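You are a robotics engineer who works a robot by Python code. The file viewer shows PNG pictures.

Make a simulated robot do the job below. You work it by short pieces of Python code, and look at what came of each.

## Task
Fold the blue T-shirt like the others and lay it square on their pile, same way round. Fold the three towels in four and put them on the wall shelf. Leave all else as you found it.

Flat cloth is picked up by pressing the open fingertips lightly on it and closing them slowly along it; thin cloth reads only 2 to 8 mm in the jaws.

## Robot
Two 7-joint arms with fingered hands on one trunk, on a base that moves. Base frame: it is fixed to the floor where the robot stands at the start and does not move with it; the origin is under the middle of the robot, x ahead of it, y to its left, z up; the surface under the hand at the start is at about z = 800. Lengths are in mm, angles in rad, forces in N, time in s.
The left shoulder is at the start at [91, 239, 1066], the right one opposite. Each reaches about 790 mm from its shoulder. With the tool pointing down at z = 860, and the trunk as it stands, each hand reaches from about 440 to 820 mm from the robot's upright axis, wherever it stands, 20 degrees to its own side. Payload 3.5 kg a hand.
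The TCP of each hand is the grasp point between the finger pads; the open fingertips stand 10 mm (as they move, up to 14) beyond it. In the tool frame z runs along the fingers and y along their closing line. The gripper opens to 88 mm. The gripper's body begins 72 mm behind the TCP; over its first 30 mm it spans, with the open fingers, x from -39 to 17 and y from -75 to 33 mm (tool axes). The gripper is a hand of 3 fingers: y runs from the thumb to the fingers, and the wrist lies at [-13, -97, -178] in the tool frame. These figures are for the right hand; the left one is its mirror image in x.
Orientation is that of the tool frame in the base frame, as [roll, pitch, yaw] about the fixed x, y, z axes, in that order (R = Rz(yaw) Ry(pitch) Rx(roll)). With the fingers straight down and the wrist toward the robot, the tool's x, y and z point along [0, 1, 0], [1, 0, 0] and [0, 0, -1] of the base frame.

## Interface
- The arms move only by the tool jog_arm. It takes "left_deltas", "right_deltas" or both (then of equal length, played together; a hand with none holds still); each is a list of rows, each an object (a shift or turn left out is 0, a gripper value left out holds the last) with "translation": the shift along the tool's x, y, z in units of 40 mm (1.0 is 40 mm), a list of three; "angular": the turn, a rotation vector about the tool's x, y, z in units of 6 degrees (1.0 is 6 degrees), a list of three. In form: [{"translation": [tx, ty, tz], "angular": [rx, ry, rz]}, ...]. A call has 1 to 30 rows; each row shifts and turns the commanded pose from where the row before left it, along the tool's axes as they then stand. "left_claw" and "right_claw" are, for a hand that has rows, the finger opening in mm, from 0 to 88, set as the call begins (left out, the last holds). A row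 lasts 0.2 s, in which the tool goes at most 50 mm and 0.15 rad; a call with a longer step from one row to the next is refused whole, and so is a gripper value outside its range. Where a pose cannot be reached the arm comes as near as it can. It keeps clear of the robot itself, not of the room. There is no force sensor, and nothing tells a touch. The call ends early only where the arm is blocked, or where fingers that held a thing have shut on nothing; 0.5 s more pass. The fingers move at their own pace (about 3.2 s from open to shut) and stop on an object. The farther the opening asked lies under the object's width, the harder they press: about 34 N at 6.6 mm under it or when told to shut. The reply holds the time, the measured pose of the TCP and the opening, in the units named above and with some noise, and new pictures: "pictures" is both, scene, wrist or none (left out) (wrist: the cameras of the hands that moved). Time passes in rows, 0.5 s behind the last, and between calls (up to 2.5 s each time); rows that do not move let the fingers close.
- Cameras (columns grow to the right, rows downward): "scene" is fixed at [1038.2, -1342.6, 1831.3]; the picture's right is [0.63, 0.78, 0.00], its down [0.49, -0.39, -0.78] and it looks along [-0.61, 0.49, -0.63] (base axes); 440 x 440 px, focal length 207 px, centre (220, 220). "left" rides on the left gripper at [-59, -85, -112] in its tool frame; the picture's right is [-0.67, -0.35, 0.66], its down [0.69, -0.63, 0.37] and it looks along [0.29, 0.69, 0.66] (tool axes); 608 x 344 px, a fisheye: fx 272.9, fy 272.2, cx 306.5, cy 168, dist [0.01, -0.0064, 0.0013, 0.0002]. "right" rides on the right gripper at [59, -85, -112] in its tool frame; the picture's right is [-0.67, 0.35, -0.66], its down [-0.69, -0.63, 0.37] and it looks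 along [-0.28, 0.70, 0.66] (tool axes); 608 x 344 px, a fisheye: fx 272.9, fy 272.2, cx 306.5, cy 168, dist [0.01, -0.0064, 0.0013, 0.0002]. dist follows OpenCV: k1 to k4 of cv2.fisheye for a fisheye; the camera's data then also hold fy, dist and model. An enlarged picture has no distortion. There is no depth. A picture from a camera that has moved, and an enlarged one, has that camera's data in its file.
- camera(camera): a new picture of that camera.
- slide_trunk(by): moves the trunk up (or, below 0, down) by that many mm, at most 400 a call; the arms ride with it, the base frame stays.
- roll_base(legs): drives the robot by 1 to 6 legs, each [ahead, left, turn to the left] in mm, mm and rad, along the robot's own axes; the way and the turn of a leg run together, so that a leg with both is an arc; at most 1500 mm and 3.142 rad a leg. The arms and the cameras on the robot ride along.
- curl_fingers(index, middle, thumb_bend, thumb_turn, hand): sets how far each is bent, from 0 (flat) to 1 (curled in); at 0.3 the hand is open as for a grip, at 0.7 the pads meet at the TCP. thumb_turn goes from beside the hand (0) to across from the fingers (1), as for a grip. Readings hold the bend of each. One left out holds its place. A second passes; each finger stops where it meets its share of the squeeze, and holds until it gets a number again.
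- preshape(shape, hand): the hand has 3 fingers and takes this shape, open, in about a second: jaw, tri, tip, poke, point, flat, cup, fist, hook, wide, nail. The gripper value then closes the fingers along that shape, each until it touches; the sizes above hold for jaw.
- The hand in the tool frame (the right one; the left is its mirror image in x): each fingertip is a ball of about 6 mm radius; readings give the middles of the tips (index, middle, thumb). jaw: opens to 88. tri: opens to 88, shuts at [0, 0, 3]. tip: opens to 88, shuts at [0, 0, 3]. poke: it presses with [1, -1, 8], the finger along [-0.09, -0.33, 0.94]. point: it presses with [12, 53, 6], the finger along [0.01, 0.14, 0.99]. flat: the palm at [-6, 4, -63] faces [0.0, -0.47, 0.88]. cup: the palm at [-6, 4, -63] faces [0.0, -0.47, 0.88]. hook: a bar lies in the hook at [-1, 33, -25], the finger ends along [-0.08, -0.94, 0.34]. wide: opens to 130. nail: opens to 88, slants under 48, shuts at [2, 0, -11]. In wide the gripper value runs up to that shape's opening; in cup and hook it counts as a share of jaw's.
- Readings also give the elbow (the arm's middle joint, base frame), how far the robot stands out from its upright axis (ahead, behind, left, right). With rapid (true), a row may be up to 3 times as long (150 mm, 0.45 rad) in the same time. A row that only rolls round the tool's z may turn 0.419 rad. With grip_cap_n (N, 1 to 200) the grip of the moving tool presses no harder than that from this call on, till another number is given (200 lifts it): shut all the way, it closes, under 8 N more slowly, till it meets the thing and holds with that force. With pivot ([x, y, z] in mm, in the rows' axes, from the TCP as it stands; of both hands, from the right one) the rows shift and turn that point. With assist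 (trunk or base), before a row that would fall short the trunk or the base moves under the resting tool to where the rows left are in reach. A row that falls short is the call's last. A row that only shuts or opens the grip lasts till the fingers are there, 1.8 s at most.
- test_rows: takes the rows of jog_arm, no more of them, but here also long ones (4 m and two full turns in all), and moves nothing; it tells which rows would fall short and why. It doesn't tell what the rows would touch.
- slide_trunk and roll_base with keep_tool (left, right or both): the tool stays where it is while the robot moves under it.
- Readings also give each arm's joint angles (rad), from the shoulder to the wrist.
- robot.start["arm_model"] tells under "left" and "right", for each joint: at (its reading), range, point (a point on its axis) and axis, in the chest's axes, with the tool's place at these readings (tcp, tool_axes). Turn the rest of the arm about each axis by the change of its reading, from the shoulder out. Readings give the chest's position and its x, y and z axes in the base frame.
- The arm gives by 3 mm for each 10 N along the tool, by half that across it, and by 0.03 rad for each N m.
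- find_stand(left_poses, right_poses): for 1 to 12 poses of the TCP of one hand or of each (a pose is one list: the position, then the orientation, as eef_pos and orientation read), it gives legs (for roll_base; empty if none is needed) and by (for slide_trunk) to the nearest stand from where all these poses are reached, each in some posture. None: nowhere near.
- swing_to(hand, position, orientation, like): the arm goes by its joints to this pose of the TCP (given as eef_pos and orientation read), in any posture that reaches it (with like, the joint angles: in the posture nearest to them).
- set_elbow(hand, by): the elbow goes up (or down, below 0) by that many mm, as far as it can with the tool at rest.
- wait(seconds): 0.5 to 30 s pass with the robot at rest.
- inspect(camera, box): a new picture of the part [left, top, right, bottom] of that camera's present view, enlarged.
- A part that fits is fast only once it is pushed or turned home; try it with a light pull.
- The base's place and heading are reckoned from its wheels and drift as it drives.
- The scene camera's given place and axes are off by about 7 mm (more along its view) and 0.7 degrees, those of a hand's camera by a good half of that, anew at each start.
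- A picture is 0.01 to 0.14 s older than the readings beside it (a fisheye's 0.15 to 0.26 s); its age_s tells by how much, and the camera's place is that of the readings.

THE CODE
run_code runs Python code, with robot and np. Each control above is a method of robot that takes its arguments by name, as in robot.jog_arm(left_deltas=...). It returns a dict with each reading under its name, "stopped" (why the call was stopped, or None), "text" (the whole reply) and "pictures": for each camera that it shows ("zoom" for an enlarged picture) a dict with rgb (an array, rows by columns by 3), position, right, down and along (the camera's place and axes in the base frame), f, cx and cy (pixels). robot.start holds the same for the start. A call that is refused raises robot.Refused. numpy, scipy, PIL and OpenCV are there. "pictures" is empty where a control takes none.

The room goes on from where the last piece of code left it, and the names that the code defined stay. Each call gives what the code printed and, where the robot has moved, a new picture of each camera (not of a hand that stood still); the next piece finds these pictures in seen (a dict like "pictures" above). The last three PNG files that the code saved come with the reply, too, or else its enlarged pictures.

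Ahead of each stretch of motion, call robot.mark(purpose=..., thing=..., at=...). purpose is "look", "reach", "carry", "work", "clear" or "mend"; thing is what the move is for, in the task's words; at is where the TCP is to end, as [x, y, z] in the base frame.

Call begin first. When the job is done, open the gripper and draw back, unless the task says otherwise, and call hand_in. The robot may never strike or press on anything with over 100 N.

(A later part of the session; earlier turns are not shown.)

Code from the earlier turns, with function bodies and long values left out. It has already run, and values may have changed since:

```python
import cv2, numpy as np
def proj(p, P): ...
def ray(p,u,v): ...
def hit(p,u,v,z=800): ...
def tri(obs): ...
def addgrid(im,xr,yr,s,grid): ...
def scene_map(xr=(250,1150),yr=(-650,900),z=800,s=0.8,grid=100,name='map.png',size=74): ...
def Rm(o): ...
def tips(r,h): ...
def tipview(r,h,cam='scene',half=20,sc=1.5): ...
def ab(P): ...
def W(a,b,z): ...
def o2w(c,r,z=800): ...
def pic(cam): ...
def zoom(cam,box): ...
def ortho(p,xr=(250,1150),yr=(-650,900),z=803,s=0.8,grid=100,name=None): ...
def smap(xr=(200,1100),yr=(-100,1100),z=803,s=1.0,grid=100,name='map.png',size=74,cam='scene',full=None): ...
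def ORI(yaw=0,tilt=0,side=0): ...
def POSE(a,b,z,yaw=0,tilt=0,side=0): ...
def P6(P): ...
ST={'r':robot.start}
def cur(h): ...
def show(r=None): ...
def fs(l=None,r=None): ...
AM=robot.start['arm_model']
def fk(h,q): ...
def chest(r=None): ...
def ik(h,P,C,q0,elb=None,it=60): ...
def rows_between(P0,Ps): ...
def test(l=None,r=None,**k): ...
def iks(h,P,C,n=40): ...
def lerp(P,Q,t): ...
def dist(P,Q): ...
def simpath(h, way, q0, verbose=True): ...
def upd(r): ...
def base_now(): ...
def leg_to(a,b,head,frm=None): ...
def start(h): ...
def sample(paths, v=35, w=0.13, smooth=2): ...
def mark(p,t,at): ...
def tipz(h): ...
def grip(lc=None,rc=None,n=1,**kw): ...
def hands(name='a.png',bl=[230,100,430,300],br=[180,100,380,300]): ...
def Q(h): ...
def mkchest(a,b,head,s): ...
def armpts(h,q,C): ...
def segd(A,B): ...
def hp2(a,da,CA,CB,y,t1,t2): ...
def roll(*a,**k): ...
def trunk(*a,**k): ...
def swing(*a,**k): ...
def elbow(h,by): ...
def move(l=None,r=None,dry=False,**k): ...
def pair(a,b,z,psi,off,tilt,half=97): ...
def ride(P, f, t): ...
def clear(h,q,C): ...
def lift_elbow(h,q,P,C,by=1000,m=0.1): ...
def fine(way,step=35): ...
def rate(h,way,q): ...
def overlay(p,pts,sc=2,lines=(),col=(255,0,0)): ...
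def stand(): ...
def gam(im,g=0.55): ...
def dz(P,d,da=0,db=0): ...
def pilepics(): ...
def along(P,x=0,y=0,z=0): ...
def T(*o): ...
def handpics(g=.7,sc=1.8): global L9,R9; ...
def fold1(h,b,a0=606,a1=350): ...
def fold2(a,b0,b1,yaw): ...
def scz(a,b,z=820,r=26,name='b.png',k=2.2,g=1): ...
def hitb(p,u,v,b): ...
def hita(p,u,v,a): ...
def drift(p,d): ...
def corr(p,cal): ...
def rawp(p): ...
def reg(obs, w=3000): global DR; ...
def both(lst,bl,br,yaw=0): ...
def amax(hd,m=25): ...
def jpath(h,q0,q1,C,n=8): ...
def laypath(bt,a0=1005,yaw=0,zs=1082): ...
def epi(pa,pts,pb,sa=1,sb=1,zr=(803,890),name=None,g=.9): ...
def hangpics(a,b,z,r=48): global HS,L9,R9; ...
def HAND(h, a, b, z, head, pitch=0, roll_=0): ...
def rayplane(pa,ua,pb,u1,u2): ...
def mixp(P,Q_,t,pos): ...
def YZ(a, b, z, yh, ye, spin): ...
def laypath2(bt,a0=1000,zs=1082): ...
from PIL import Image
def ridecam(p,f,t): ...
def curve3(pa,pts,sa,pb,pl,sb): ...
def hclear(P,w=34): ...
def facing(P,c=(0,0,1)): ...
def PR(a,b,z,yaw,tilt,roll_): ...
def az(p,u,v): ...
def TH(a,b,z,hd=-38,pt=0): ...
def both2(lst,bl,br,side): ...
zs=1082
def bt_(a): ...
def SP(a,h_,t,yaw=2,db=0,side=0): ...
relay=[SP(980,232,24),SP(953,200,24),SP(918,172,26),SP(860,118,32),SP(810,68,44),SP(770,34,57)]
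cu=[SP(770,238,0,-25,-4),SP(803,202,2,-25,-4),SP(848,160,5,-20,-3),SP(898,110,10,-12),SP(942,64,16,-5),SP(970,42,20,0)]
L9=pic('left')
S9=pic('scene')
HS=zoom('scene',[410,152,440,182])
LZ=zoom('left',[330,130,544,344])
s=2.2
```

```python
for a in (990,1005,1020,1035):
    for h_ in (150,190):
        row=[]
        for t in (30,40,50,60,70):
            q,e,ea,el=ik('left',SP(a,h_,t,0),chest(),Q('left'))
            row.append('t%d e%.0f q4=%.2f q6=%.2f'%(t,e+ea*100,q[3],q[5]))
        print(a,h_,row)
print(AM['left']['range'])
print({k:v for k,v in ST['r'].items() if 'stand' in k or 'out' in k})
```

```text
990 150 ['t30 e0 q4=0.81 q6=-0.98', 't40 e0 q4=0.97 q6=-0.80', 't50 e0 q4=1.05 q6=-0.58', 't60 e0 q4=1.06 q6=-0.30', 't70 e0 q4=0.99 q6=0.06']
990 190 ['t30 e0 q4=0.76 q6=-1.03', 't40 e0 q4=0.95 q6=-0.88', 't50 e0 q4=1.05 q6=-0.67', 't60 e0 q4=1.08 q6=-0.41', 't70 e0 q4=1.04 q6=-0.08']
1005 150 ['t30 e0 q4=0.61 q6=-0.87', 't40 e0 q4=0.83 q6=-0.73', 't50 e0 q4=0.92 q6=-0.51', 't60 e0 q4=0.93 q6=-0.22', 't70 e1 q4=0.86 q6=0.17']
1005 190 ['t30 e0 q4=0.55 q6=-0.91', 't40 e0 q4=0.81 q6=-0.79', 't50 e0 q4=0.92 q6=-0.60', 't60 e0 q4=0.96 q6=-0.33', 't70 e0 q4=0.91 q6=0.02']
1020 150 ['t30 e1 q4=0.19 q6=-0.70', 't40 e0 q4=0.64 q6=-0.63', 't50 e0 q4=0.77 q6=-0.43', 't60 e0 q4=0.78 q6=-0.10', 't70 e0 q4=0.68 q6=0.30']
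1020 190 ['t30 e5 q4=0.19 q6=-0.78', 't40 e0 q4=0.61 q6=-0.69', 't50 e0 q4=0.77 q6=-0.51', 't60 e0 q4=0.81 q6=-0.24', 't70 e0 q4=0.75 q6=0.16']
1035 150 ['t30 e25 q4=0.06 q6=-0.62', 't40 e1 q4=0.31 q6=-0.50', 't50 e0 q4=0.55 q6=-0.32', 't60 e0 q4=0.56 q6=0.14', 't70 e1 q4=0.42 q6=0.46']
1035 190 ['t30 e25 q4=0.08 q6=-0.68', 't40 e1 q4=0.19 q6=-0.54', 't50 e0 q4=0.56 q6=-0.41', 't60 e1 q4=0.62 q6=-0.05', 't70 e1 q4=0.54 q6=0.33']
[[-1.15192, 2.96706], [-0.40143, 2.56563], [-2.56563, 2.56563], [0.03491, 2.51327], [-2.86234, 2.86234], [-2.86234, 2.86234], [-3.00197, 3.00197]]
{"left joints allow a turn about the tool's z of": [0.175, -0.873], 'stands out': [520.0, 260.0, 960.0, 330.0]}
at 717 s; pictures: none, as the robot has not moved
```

```python
s1=[SP(915,254,18,-16),SP(880,250,14,-25),SP(878,234,13,-25),SP(905,200,17,-22),SP(945,162,24,-14),SP(980,136,32,-6),SP(1005,128,38,0)]
simpath('left',[(start('left'),chest())]+[(P,chest()) for P in s1],Q('left'))
ok=move(l=s1,v=20,dry=True)
if ok:
    mark('mend','orange towel',s1[-1])
    move(l=s1,v=20); show()
    HS=zoom('scene',[404,150,440,186])
    Image.fromarray(gam(cv2.resize(HS['rgb'],None,fx=2.2,fy=2.2,interpolation=cv2.INTER_CUBIC),.7)).save('b.png')
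    LZ=zoom('left',[330,110,564,344])
    Image.fromarray(gam(cv2.resize(LZ['rgb'],None,fx=1.6,fy=1.6,interpolation=cv2.INTER_CUBIC),.9)).save('c.png')
```

```text
left [ 962.  639. 1336.] q [-0.09  1.62  1.27  0.55  1.11 -1.32  0.11] elb [ 556.  612. 1338.] margin 0.51 err 0.1
  left [ 915.  637. 1336.] q [-0.16  1.51  1.51  0.8   1.23 -1.69  0.13] elb [ 552.  628. 1308.] margin 0.67 err 0.3
  left [ 880.  635. 1332.] q [-0.16  1.48  1.61  0.88  1.38 -1.96  0.14] elb [ 550.  632. 1300.] margin 0.81 err 0.0
  left [ 878.  635. 1316.] q [-0.16  1.44  1.59  0.92  1.39 -1.97  0.15] elb [ 549.  634. 1287.] margin 0.89 err 0.4
  left [ 905.  636. 1282.] q [-0.13  1.36  1.54  0.92  1.29 -1.75  0.04] elb [ 548.  631. 1263.] margin 0.88 err 0.0
  left [ 945.  638. 1244.] q [-0.08  1.26  1.45  0.91  1.1  -1.39 -0.03] elb [ 546.  623. 1233.] margin 0.88 err 0.0
  left [ 980.  640. 1218.] q [-0.03  1.19  1.37  0.88  0.9  -1.04 -0.07] elb [ 545.  611. 1212.] margin 0.85 err 0.0
  left [1005.  641. 1210.] q [ 0.03  1.18  1.3   0.8   0.73 -0.78 -0.06] elb [ 549.  598. 1208.] margin 0.77 err 0.0
14 rows: every row is in reach
left tcp [1003.1  639.3 1211.4] zdir [ 0.62 -0.   -0.79] ydir [ 0.79 -0.    0.62] w 10.7 elbow [ 547.  595. 1206.] q [0.03, 1.17, 1.32, 0.84, 0.73, -0.81, -0.06]
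right tcp [ 82.3 -91.2 971.5] zdir [ 0.45 -0.43 -0.78] ydir [ 0.31 -0.75  0.59] w 41.2 elbow [-196.  286.  999.] q [-0.02, 0.14, -0.17, 1.92, 0.32, -0.65, 0.37]
base [ 49. 425.] -67.9 chest [  42.  444. 1298.] bow 1.1 trunk [-373.0, 81.0] t 720.4 stopped None
at 721 s; pictures: scene, left, b.png, c.png
```

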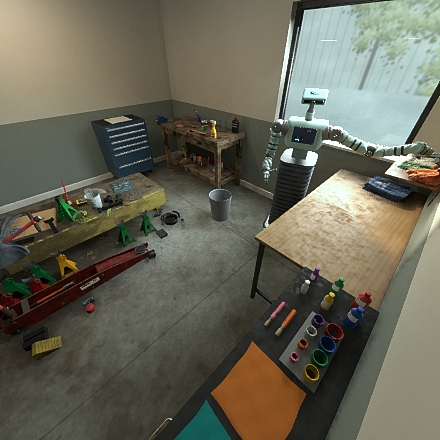

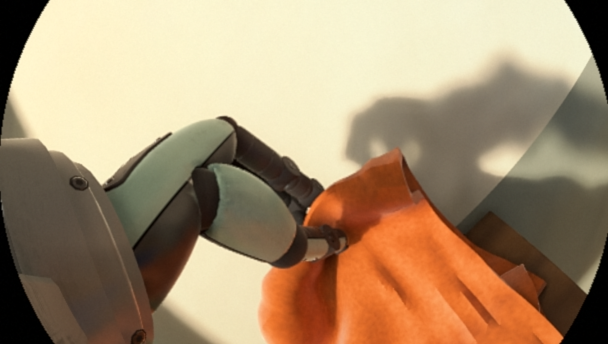

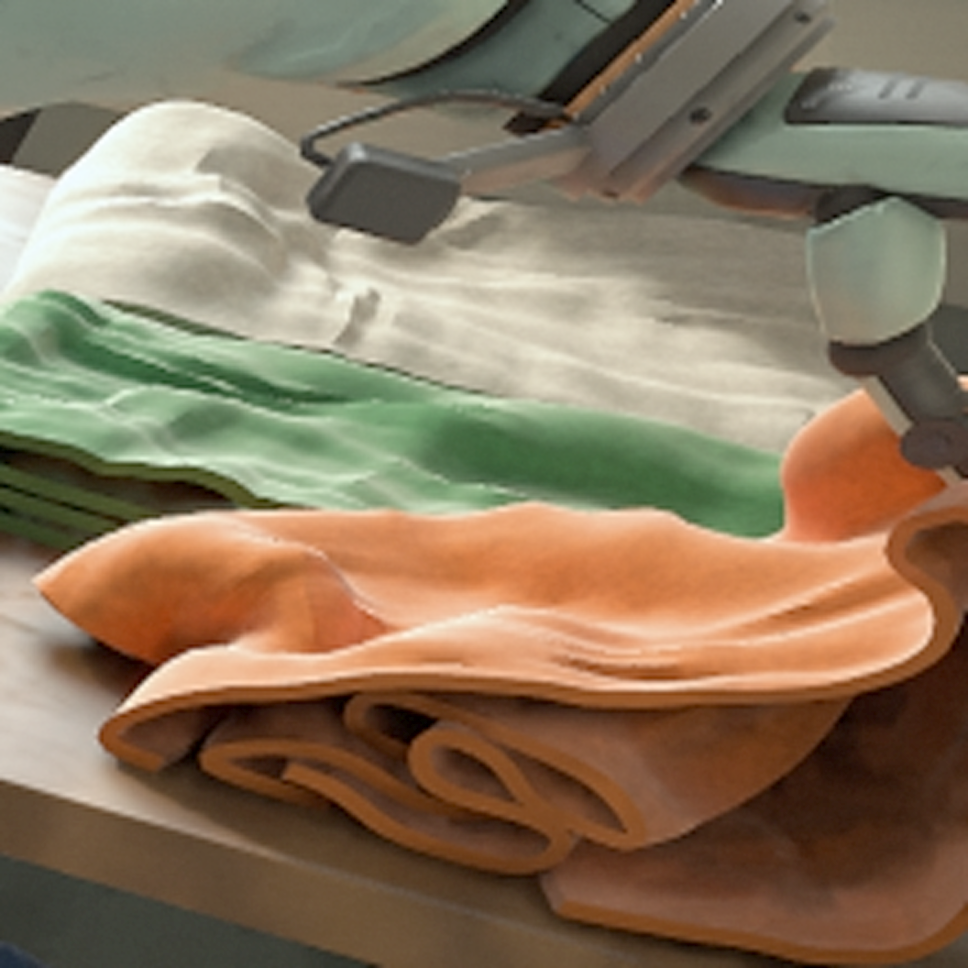

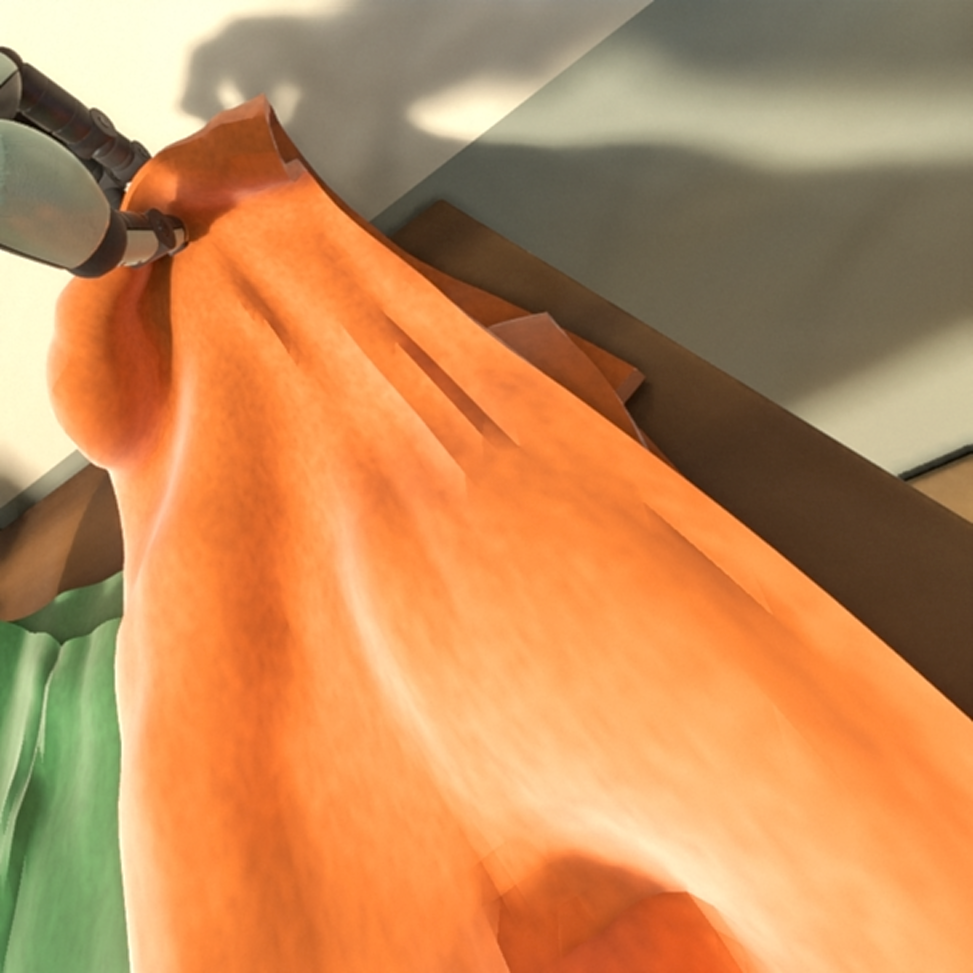

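```python
HS=zoom('scene',[402,160,432,190])
Image.fromarray(gam(cv2.resize(HS['rgb'],None,fx=2.4,fy=2.4,interpolation=cv2.INTER_CUBIC),.65)).save('b.png')
H2=zoom('scene',[416,160,440,184])
Image.fromarray(gam(cv2.resize(H2['rgb'],None,fx=2.4,fy=2.4,interpolation=cv2.INTER_CUBIC),.6)).save('a.png')
LZ=zoom('left',[440,220,608,344])
Image.fromarray(gam(cv2.resize(LZ['rgb'],None,fx=1.6,fy=1.6,interpolation=cv2.INTER_CUBIC),.7)).save('c.png')
for a in (800,850,900,950,1000,1050):
    print(a,[(proj(HS,W(a,b,1082))*2.4).round().tolist() for b in (590,650,720)])
```

```text
800 [[-150.0, 561.0], [-71.0, 477.0], [18.0, 383.0]]
850 [[119.0, 643.0], [195.0, 556.0], [279.0, 458.0]]
900 [[398.0, 728.0], [470.0, 637.0], [549.0, 536.0]]
950 [[688.0, 816.0], [755.0, 722.0], [829.0, 617.0]]
1000 [[989.0, 907.0], [1050.0, 810.0], [1119.0, 701.0]]
1050 [[1301.0, 1002.0], [1357.0, 901.0], [1420.0, 788.0]]
at 721 s; pictures: b.png, a.png, c.png
```

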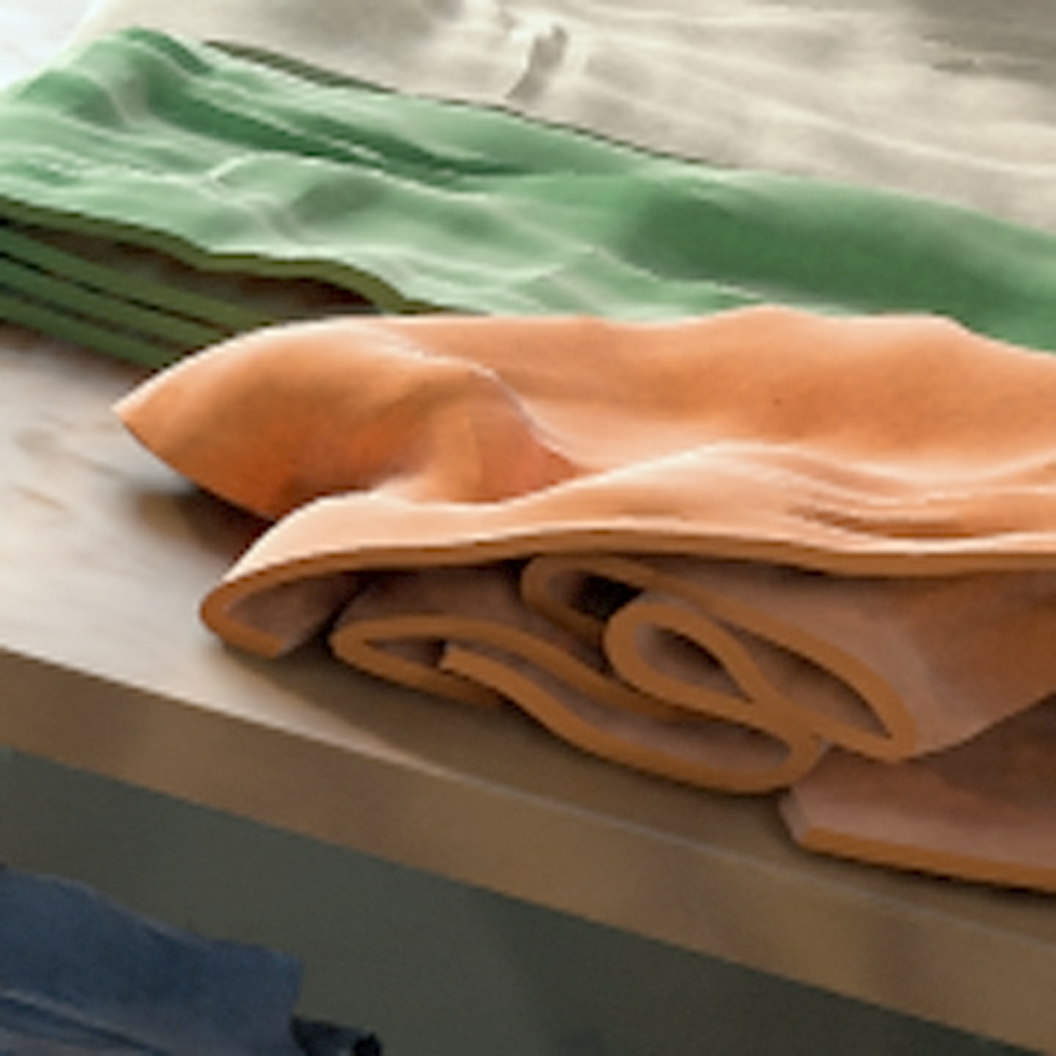

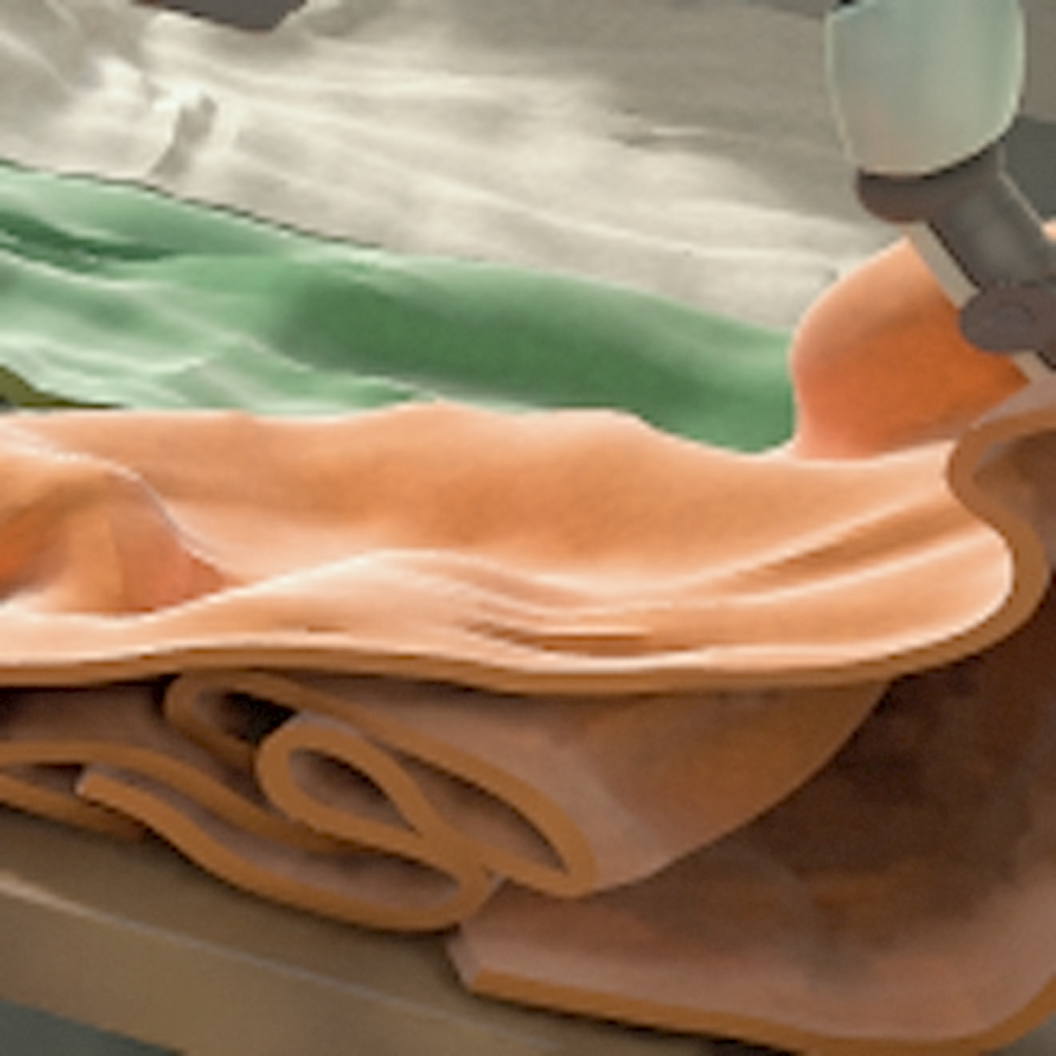

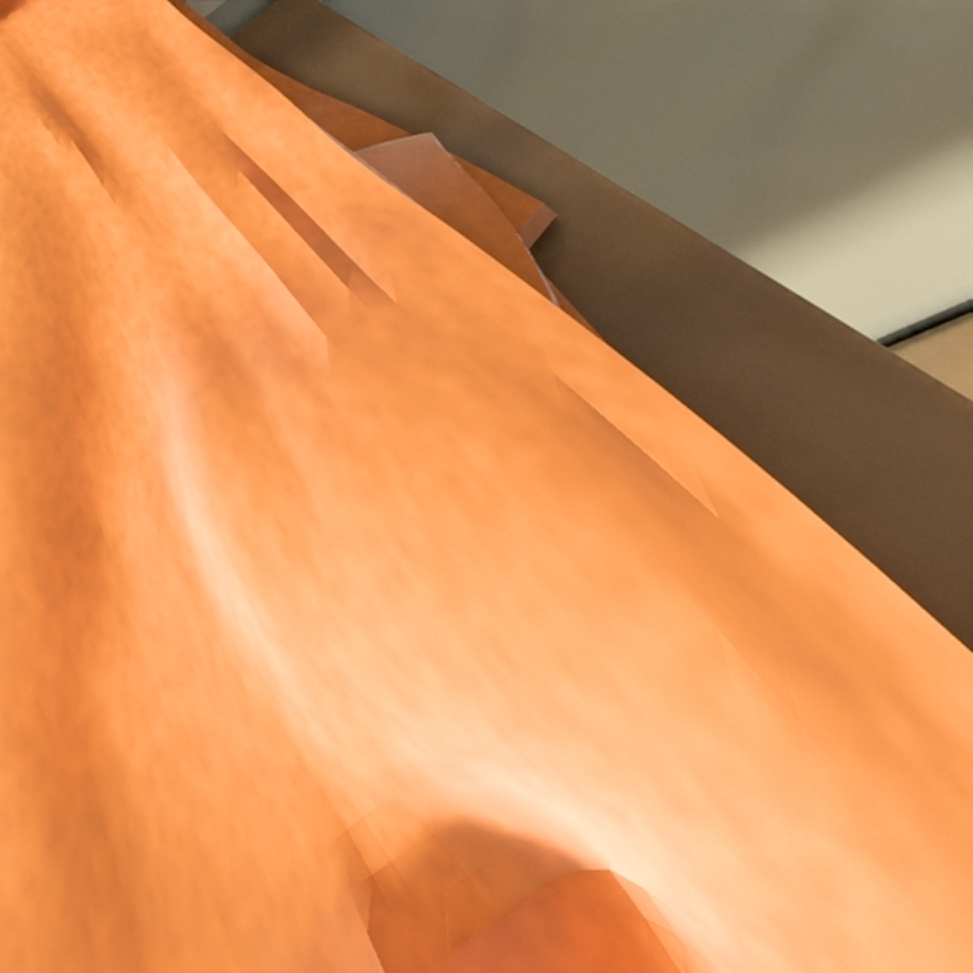

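```python
s2=[SP(1018,160,40,0),SP(1021,208,41,0)]
mark('mend','orange towel',s2[-1])
move(l=s2,v=18); show()
HS=zoom('scene',[408,152,440,184+4])
Image.fromarray(gam(cv2.resize(HS['rgb'],None,fx=2.2,fy=2.2,interpolation=cv2.INTER_CUBIC),.7)).save('b.png')
LZ=zoom('left',[330,110,564,344])
Image.fromarray(gam(cv2.resize(LZ['rgb'],None,fx=1.6,fy=1.6,interpolation=cv2.INTER_CUBIC),.9)).save('c.png')
```

```text
left tcp [1020.   640.7 1291.2] zdir [ 0.65  0.   -0.76] ydir [ 0.76 -0.    0.65] w 10.7 elbow [ 563.  591. 1271.] q [0.1, 1.38, 1.28, 0.63, 0.76, -0.78, -0.1]
right tcp [ 82.5 -91.1 971.5] zdir [ 0.45 -0.43 -0.78] ydir [ 0.31 -0.75  0.59] w 41.2 elbow [-196.  286.  999.] q [-0.02, 0.14, -0.17, 1.92, 0.32, -0.65, 0.37]
base [ 49. 425.] -67.9 chest [  42.  444. 1298.] bow 1.1 trunk [-373.0, 81.0] t 722.3 stopped None
at 723 s; pictures: scene, left, b.png, c.png
```

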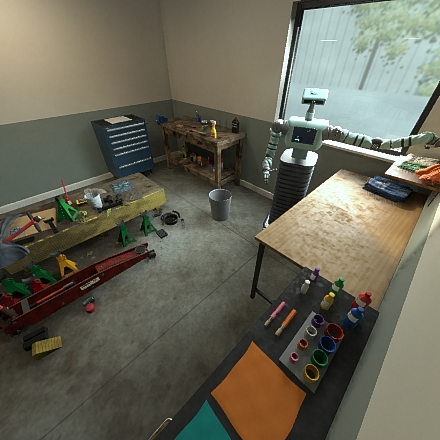

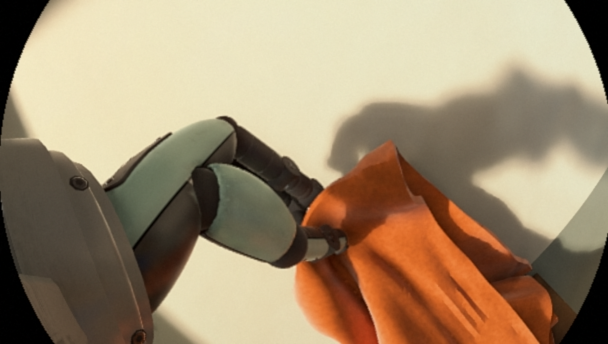

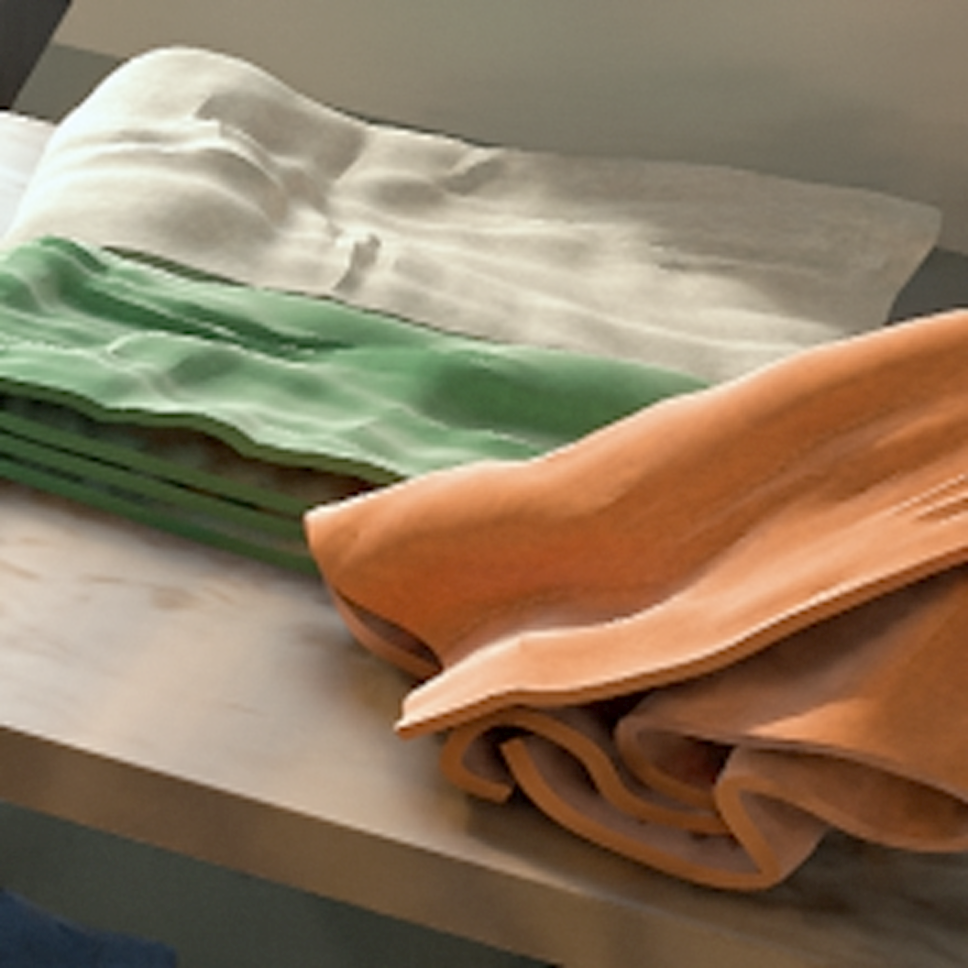

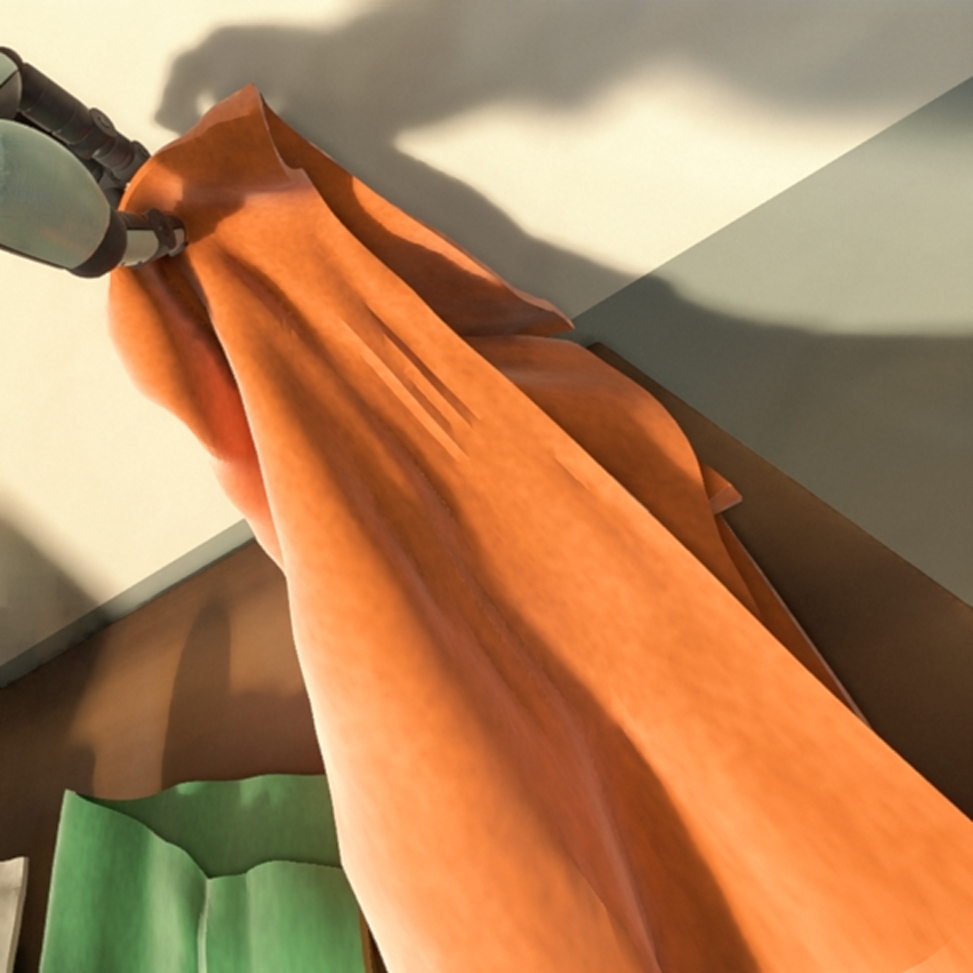

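```python
H2=zoom('scene',[414,162,440,188])
Image.fromarray(gam(cv2.resize(H2['rgb'],None,fx=2.4,fy=2.4,interpolation=cv2.INTER_CUBIC),.6)).save('a.png')
LZ2=zoom('left',[450,210,590,344])
Image.fromarray(gam(cv2.resize(LZ2['rgb'],None,fx=1.6,fy=1.6,interpolation=cv2.INTER_CUBIC),.7)).save('c.png')
LZ3=zoom('left',[260,120,440,300])
Image.fromarray(gam(cv2.resize(LZ3['rgb'],None,fx=1.6,fy=1.6,interpolation=cv2.INTER_CUBIC),.8)).save('b.png')
print(ST['r']['left_fingertips'], ST['r']['left_grip_width'])
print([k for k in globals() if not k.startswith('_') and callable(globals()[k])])
```

```text
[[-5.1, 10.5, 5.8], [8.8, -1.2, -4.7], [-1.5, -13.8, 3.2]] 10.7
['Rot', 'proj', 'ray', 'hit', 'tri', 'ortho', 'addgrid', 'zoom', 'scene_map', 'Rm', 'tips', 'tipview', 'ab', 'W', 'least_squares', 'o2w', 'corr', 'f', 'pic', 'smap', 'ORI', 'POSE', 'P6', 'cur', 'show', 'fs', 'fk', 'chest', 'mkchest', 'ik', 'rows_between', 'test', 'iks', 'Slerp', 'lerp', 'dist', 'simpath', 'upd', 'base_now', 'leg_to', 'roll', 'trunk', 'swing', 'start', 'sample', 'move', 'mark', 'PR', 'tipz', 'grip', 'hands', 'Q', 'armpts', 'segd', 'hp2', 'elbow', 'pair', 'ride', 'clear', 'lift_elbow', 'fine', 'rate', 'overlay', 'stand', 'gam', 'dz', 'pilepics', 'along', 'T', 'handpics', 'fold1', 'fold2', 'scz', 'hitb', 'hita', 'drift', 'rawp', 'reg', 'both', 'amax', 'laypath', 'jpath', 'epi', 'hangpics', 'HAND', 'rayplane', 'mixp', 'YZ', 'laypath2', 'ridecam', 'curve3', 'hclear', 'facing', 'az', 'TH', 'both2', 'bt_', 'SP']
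at 724 s; pictures: a.png, c.png, b.png
```

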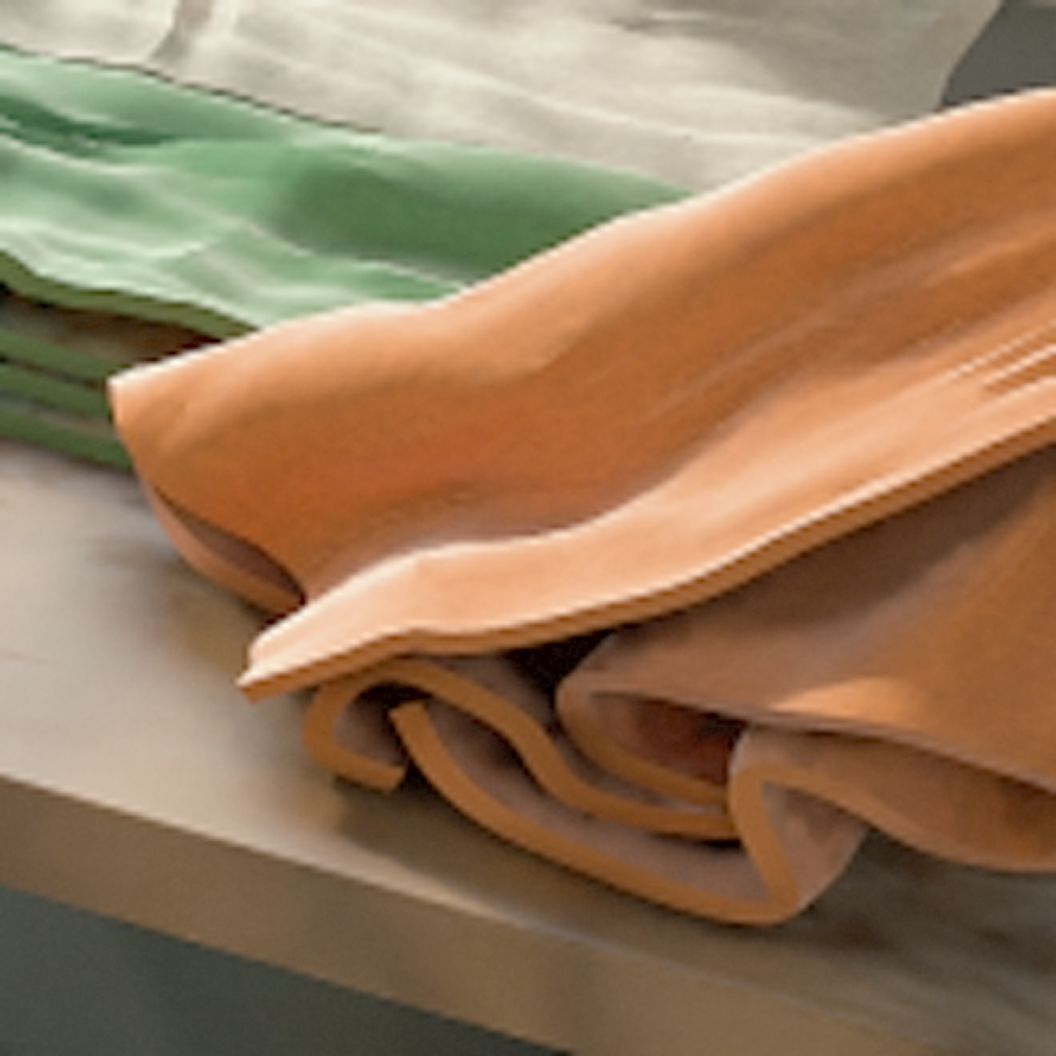

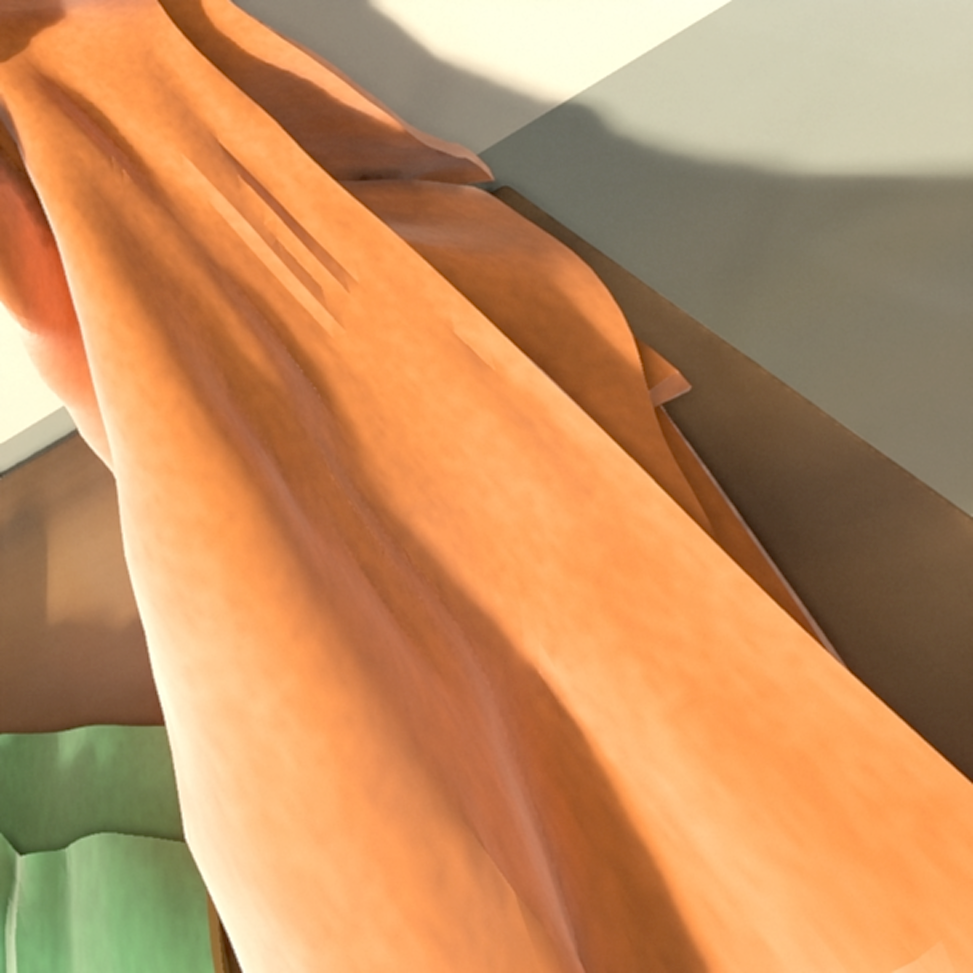

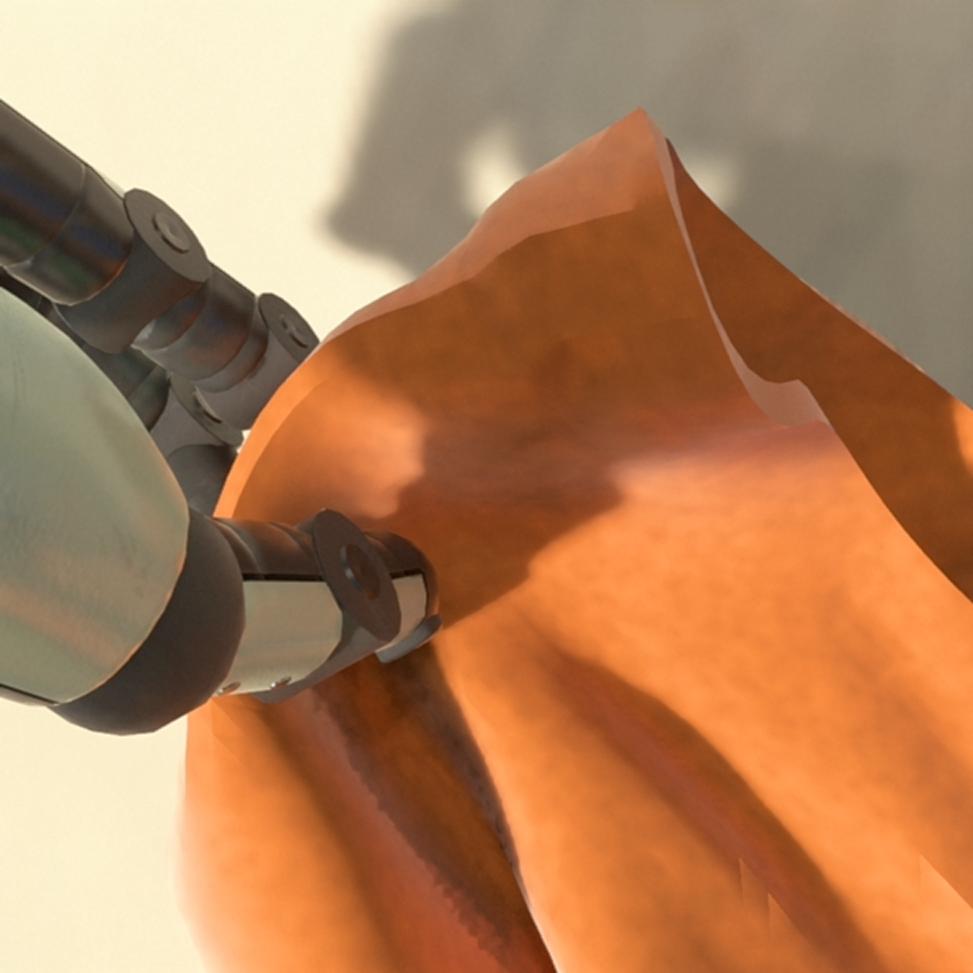

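```python
import linecache
ks=[k for k in linecache.cache.keys() if not k.endswith('.py')]
print(len(ks),ks[:5],ks[-5:])
print(fold1.__code__.co_filename, fold2.__code__.co_filename, laypath2.__code__.co_filename)
```

```text
277 ['code0', 'code1', 'code2', 'code3', 'code4'] ['code272', 'code273', 'code274', 'code275', 'code276']
code103 code104 code174
at 724 s; pictures: none, as the robot has not moved
```

```python
import re
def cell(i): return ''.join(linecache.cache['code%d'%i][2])
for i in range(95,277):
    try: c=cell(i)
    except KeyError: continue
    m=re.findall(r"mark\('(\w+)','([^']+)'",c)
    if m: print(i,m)
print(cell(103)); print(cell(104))
```

```text
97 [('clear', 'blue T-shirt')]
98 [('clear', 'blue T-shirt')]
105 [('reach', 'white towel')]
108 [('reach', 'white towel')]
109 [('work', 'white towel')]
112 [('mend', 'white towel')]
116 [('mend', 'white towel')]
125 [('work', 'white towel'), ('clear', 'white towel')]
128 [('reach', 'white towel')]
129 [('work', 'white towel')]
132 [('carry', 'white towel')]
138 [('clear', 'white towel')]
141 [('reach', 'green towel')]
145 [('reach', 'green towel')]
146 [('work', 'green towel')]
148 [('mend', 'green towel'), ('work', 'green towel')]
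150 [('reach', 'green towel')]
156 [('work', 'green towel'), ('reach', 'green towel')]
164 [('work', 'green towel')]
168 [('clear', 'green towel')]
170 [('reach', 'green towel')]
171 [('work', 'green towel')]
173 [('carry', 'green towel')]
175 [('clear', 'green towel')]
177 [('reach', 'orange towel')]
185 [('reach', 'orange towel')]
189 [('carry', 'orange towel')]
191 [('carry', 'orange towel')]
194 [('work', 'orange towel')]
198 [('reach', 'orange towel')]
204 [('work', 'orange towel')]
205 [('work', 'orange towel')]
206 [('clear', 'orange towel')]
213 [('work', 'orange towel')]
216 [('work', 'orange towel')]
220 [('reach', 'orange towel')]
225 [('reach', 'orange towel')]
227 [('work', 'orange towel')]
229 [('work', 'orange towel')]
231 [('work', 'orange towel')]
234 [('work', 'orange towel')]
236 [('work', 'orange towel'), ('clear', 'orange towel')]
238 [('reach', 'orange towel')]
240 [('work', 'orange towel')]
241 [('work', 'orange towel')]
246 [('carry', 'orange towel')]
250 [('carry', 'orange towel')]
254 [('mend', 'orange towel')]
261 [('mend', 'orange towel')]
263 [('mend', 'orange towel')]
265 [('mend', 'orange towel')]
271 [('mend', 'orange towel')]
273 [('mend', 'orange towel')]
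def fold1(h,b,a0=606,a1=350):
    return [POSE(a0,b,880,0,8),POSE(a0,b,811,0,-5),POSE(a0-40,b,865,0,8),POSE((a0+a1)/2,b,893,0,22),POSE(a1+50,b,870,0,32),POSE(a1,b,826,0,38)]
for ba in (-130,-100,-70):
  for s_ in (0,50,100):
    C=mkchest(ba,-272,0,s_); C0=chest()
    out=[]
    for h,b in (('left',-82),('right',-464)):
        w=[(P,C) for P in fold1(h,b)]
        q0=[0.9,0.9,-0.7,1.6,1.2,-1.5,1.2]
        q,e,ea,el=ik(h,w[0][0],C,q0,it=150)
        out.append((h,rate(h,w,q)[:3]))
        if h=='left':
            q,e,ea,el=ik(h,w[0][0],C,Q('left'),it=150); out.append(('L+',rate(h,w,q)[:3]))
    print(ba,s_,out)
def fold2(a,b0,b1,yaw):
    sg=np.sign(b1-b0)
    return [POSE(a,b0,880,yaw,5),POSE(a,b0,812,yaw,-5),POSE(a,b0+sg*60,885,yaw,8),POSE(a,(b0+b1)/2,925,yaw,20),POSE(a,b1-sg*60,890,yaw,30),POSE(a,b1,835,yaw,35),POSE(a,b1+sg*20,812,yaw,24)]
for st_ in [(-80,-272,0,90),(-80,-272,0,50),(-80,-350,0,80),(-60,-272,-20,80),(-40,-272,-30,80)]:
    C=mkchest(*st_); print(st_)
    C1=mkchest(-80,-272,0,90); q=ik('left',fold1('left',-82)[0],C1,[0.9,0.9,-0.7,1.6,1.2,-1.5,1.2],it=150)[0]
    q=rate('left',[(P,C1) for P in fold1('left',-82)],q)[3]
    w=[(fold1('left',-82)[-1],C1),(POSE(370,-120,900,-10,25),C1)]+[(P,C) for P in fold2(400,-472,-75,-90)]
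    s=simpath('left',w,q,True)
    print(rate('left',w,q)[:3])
at 724 s; pictures: none, as the robot has not moved
```

```python
Tg=POSE(600,215,1310,-45,15)
wb=[SP(1000,250,38,-2,-8),POSE(930,575,1375,-10,34),POSE(770,400,1365,-28,25),Tg]
C=chest()
s_=simpath('left',[(start('left'),C)]+[(P,C) for P in wb],Q('left'))
q=s_[-1][0]
sts=[(49,425,-68,210),(12,300,-45,210),(10,195,-24,210),(35,93,0,210),(35,93,0,135)]
s2_=simpath('left',[(Tg,mkchest(*s)) for s in sts],q)
print(rate('left',[(Tg,mkchest(*s)) for s in sts],q)[:3])
move(l=wb,v=28,dry=True)
```

```text
  left [1021.  641. 1290.] q [ 0.12  1.39  1.26  0.61  0.76 -0.76 -0.11] elb [ 565.  592. 1272.] margin 0.57 err 0.3
  left [1000.  632. 1332.] q [ 0.11  1.43  1.29  0.72  0.78 -1.    0.01] elb [ 565.  595. 1283.] margin 0.64 err 0.1
  left [ 930.  575. 1375.] q [ 0.12  1.34  1.33  1.18  0.96 -1.53  0.27] elb [ 563.  591. 1256.] margin 0.84 err 0.1
  left [ 770.  400. 1365.] q [ 0.14  1.22  1.06  1.85  1.52 -2.19  0.99] elb [ 561.  576. 1221.] margin 0.67 err 0.0
  left [ 600.  215. 1310.] q [ 0.31  1.52  0.34  2.16  1.75 -1.98  1.57] elb [ 576.  557. 1303.] margin 0.36 err 0.1
  left [ 600.  215. 1310.] q [ 0.41  1.52  0.15  2.1   1.7  -1.92  1.54] elb [ 570.  563. 1311.] margin 0.42 err 0.1
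  left [ 600.  215. 1310.] q [ 0.77  1.24 -0.11  1.92  1.65 -1.82  1.14] elb [ 476.  544. 1276.] margin 0.44 err 0.0
  left [ 600.  215. 1310.] q [ 0.99  0.96 -0.24  1.7   1.66 -1.76  0.81] elb [ 399.  504. 1263.] margin 0.64 err 0.0
  left [ 600.  215. 1310.] q [ 1.19  0.64 -0.33  1.4   1.72 -1.7   0.45] elb [ 326.  440. 1271.] margin 0.85 err 0.0
  left [ 600.  215. 1310.] q [ 1.45  0.73 -0.32  1.41  1.88 -1.86  0.61] elb [ 360.  442. 1243.] margin 0.98 err 0.0
(np.float64(0.6), 0.42, (219, 'shelf'))
23 rows: every row is in reach
at 724 s; pictures: scene
```

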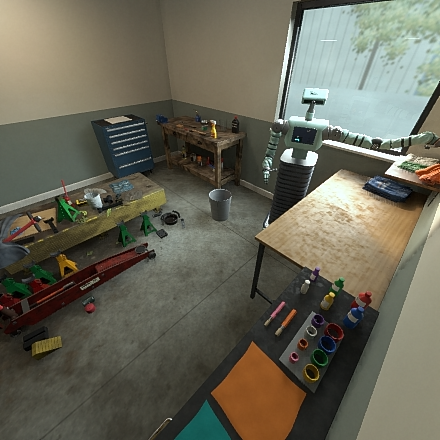

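```python
mark('mend','orange towel',Tg)
move(l=wb,v=[14,22,30,28],hold=2); show()
HS=scz(600,215,1170,r=30,name='b.png',g=.75)
L9=pic('left'); Image.fromarray(gam(cv2.resize(L9['rgb'],None,fx=2,fy=2,interpolation=cv2.INTER_CUBIC),.8)).save('c.png')
scz(880,760,1100,r=24,name='a.png',g=.8);
```

```text
left tcp [ 598.6  213.6 1309.7] zdir [ 0.18 -0.18 -0.97] ydir [ 0.68 -0.68  0.26] w 10.0 elbow [ 571.  564. 1320.] q [0.24, 1.58, 0.38, 2.16, 1.75, -1.9, 1.56]
right tcp [ 82.8 -91.4 971.2] zdir [ 0.45 -0.43 -0.78] ydir [ 0.31 -0.75  0.59] w 41.2 elbow [-195.  286.  998.] q [-0.02, 0.13, -0.17, 1.92, 0.32, -0.66, 0.37]
base [ 49. 425.] -67.9 chest [  41.  443. 1298.] bow 1.2 trunk [-373.0, 81.0] t 729.7 stopped None
at 731 s; pictures: scene, left, b.png, c.png, a.png
```

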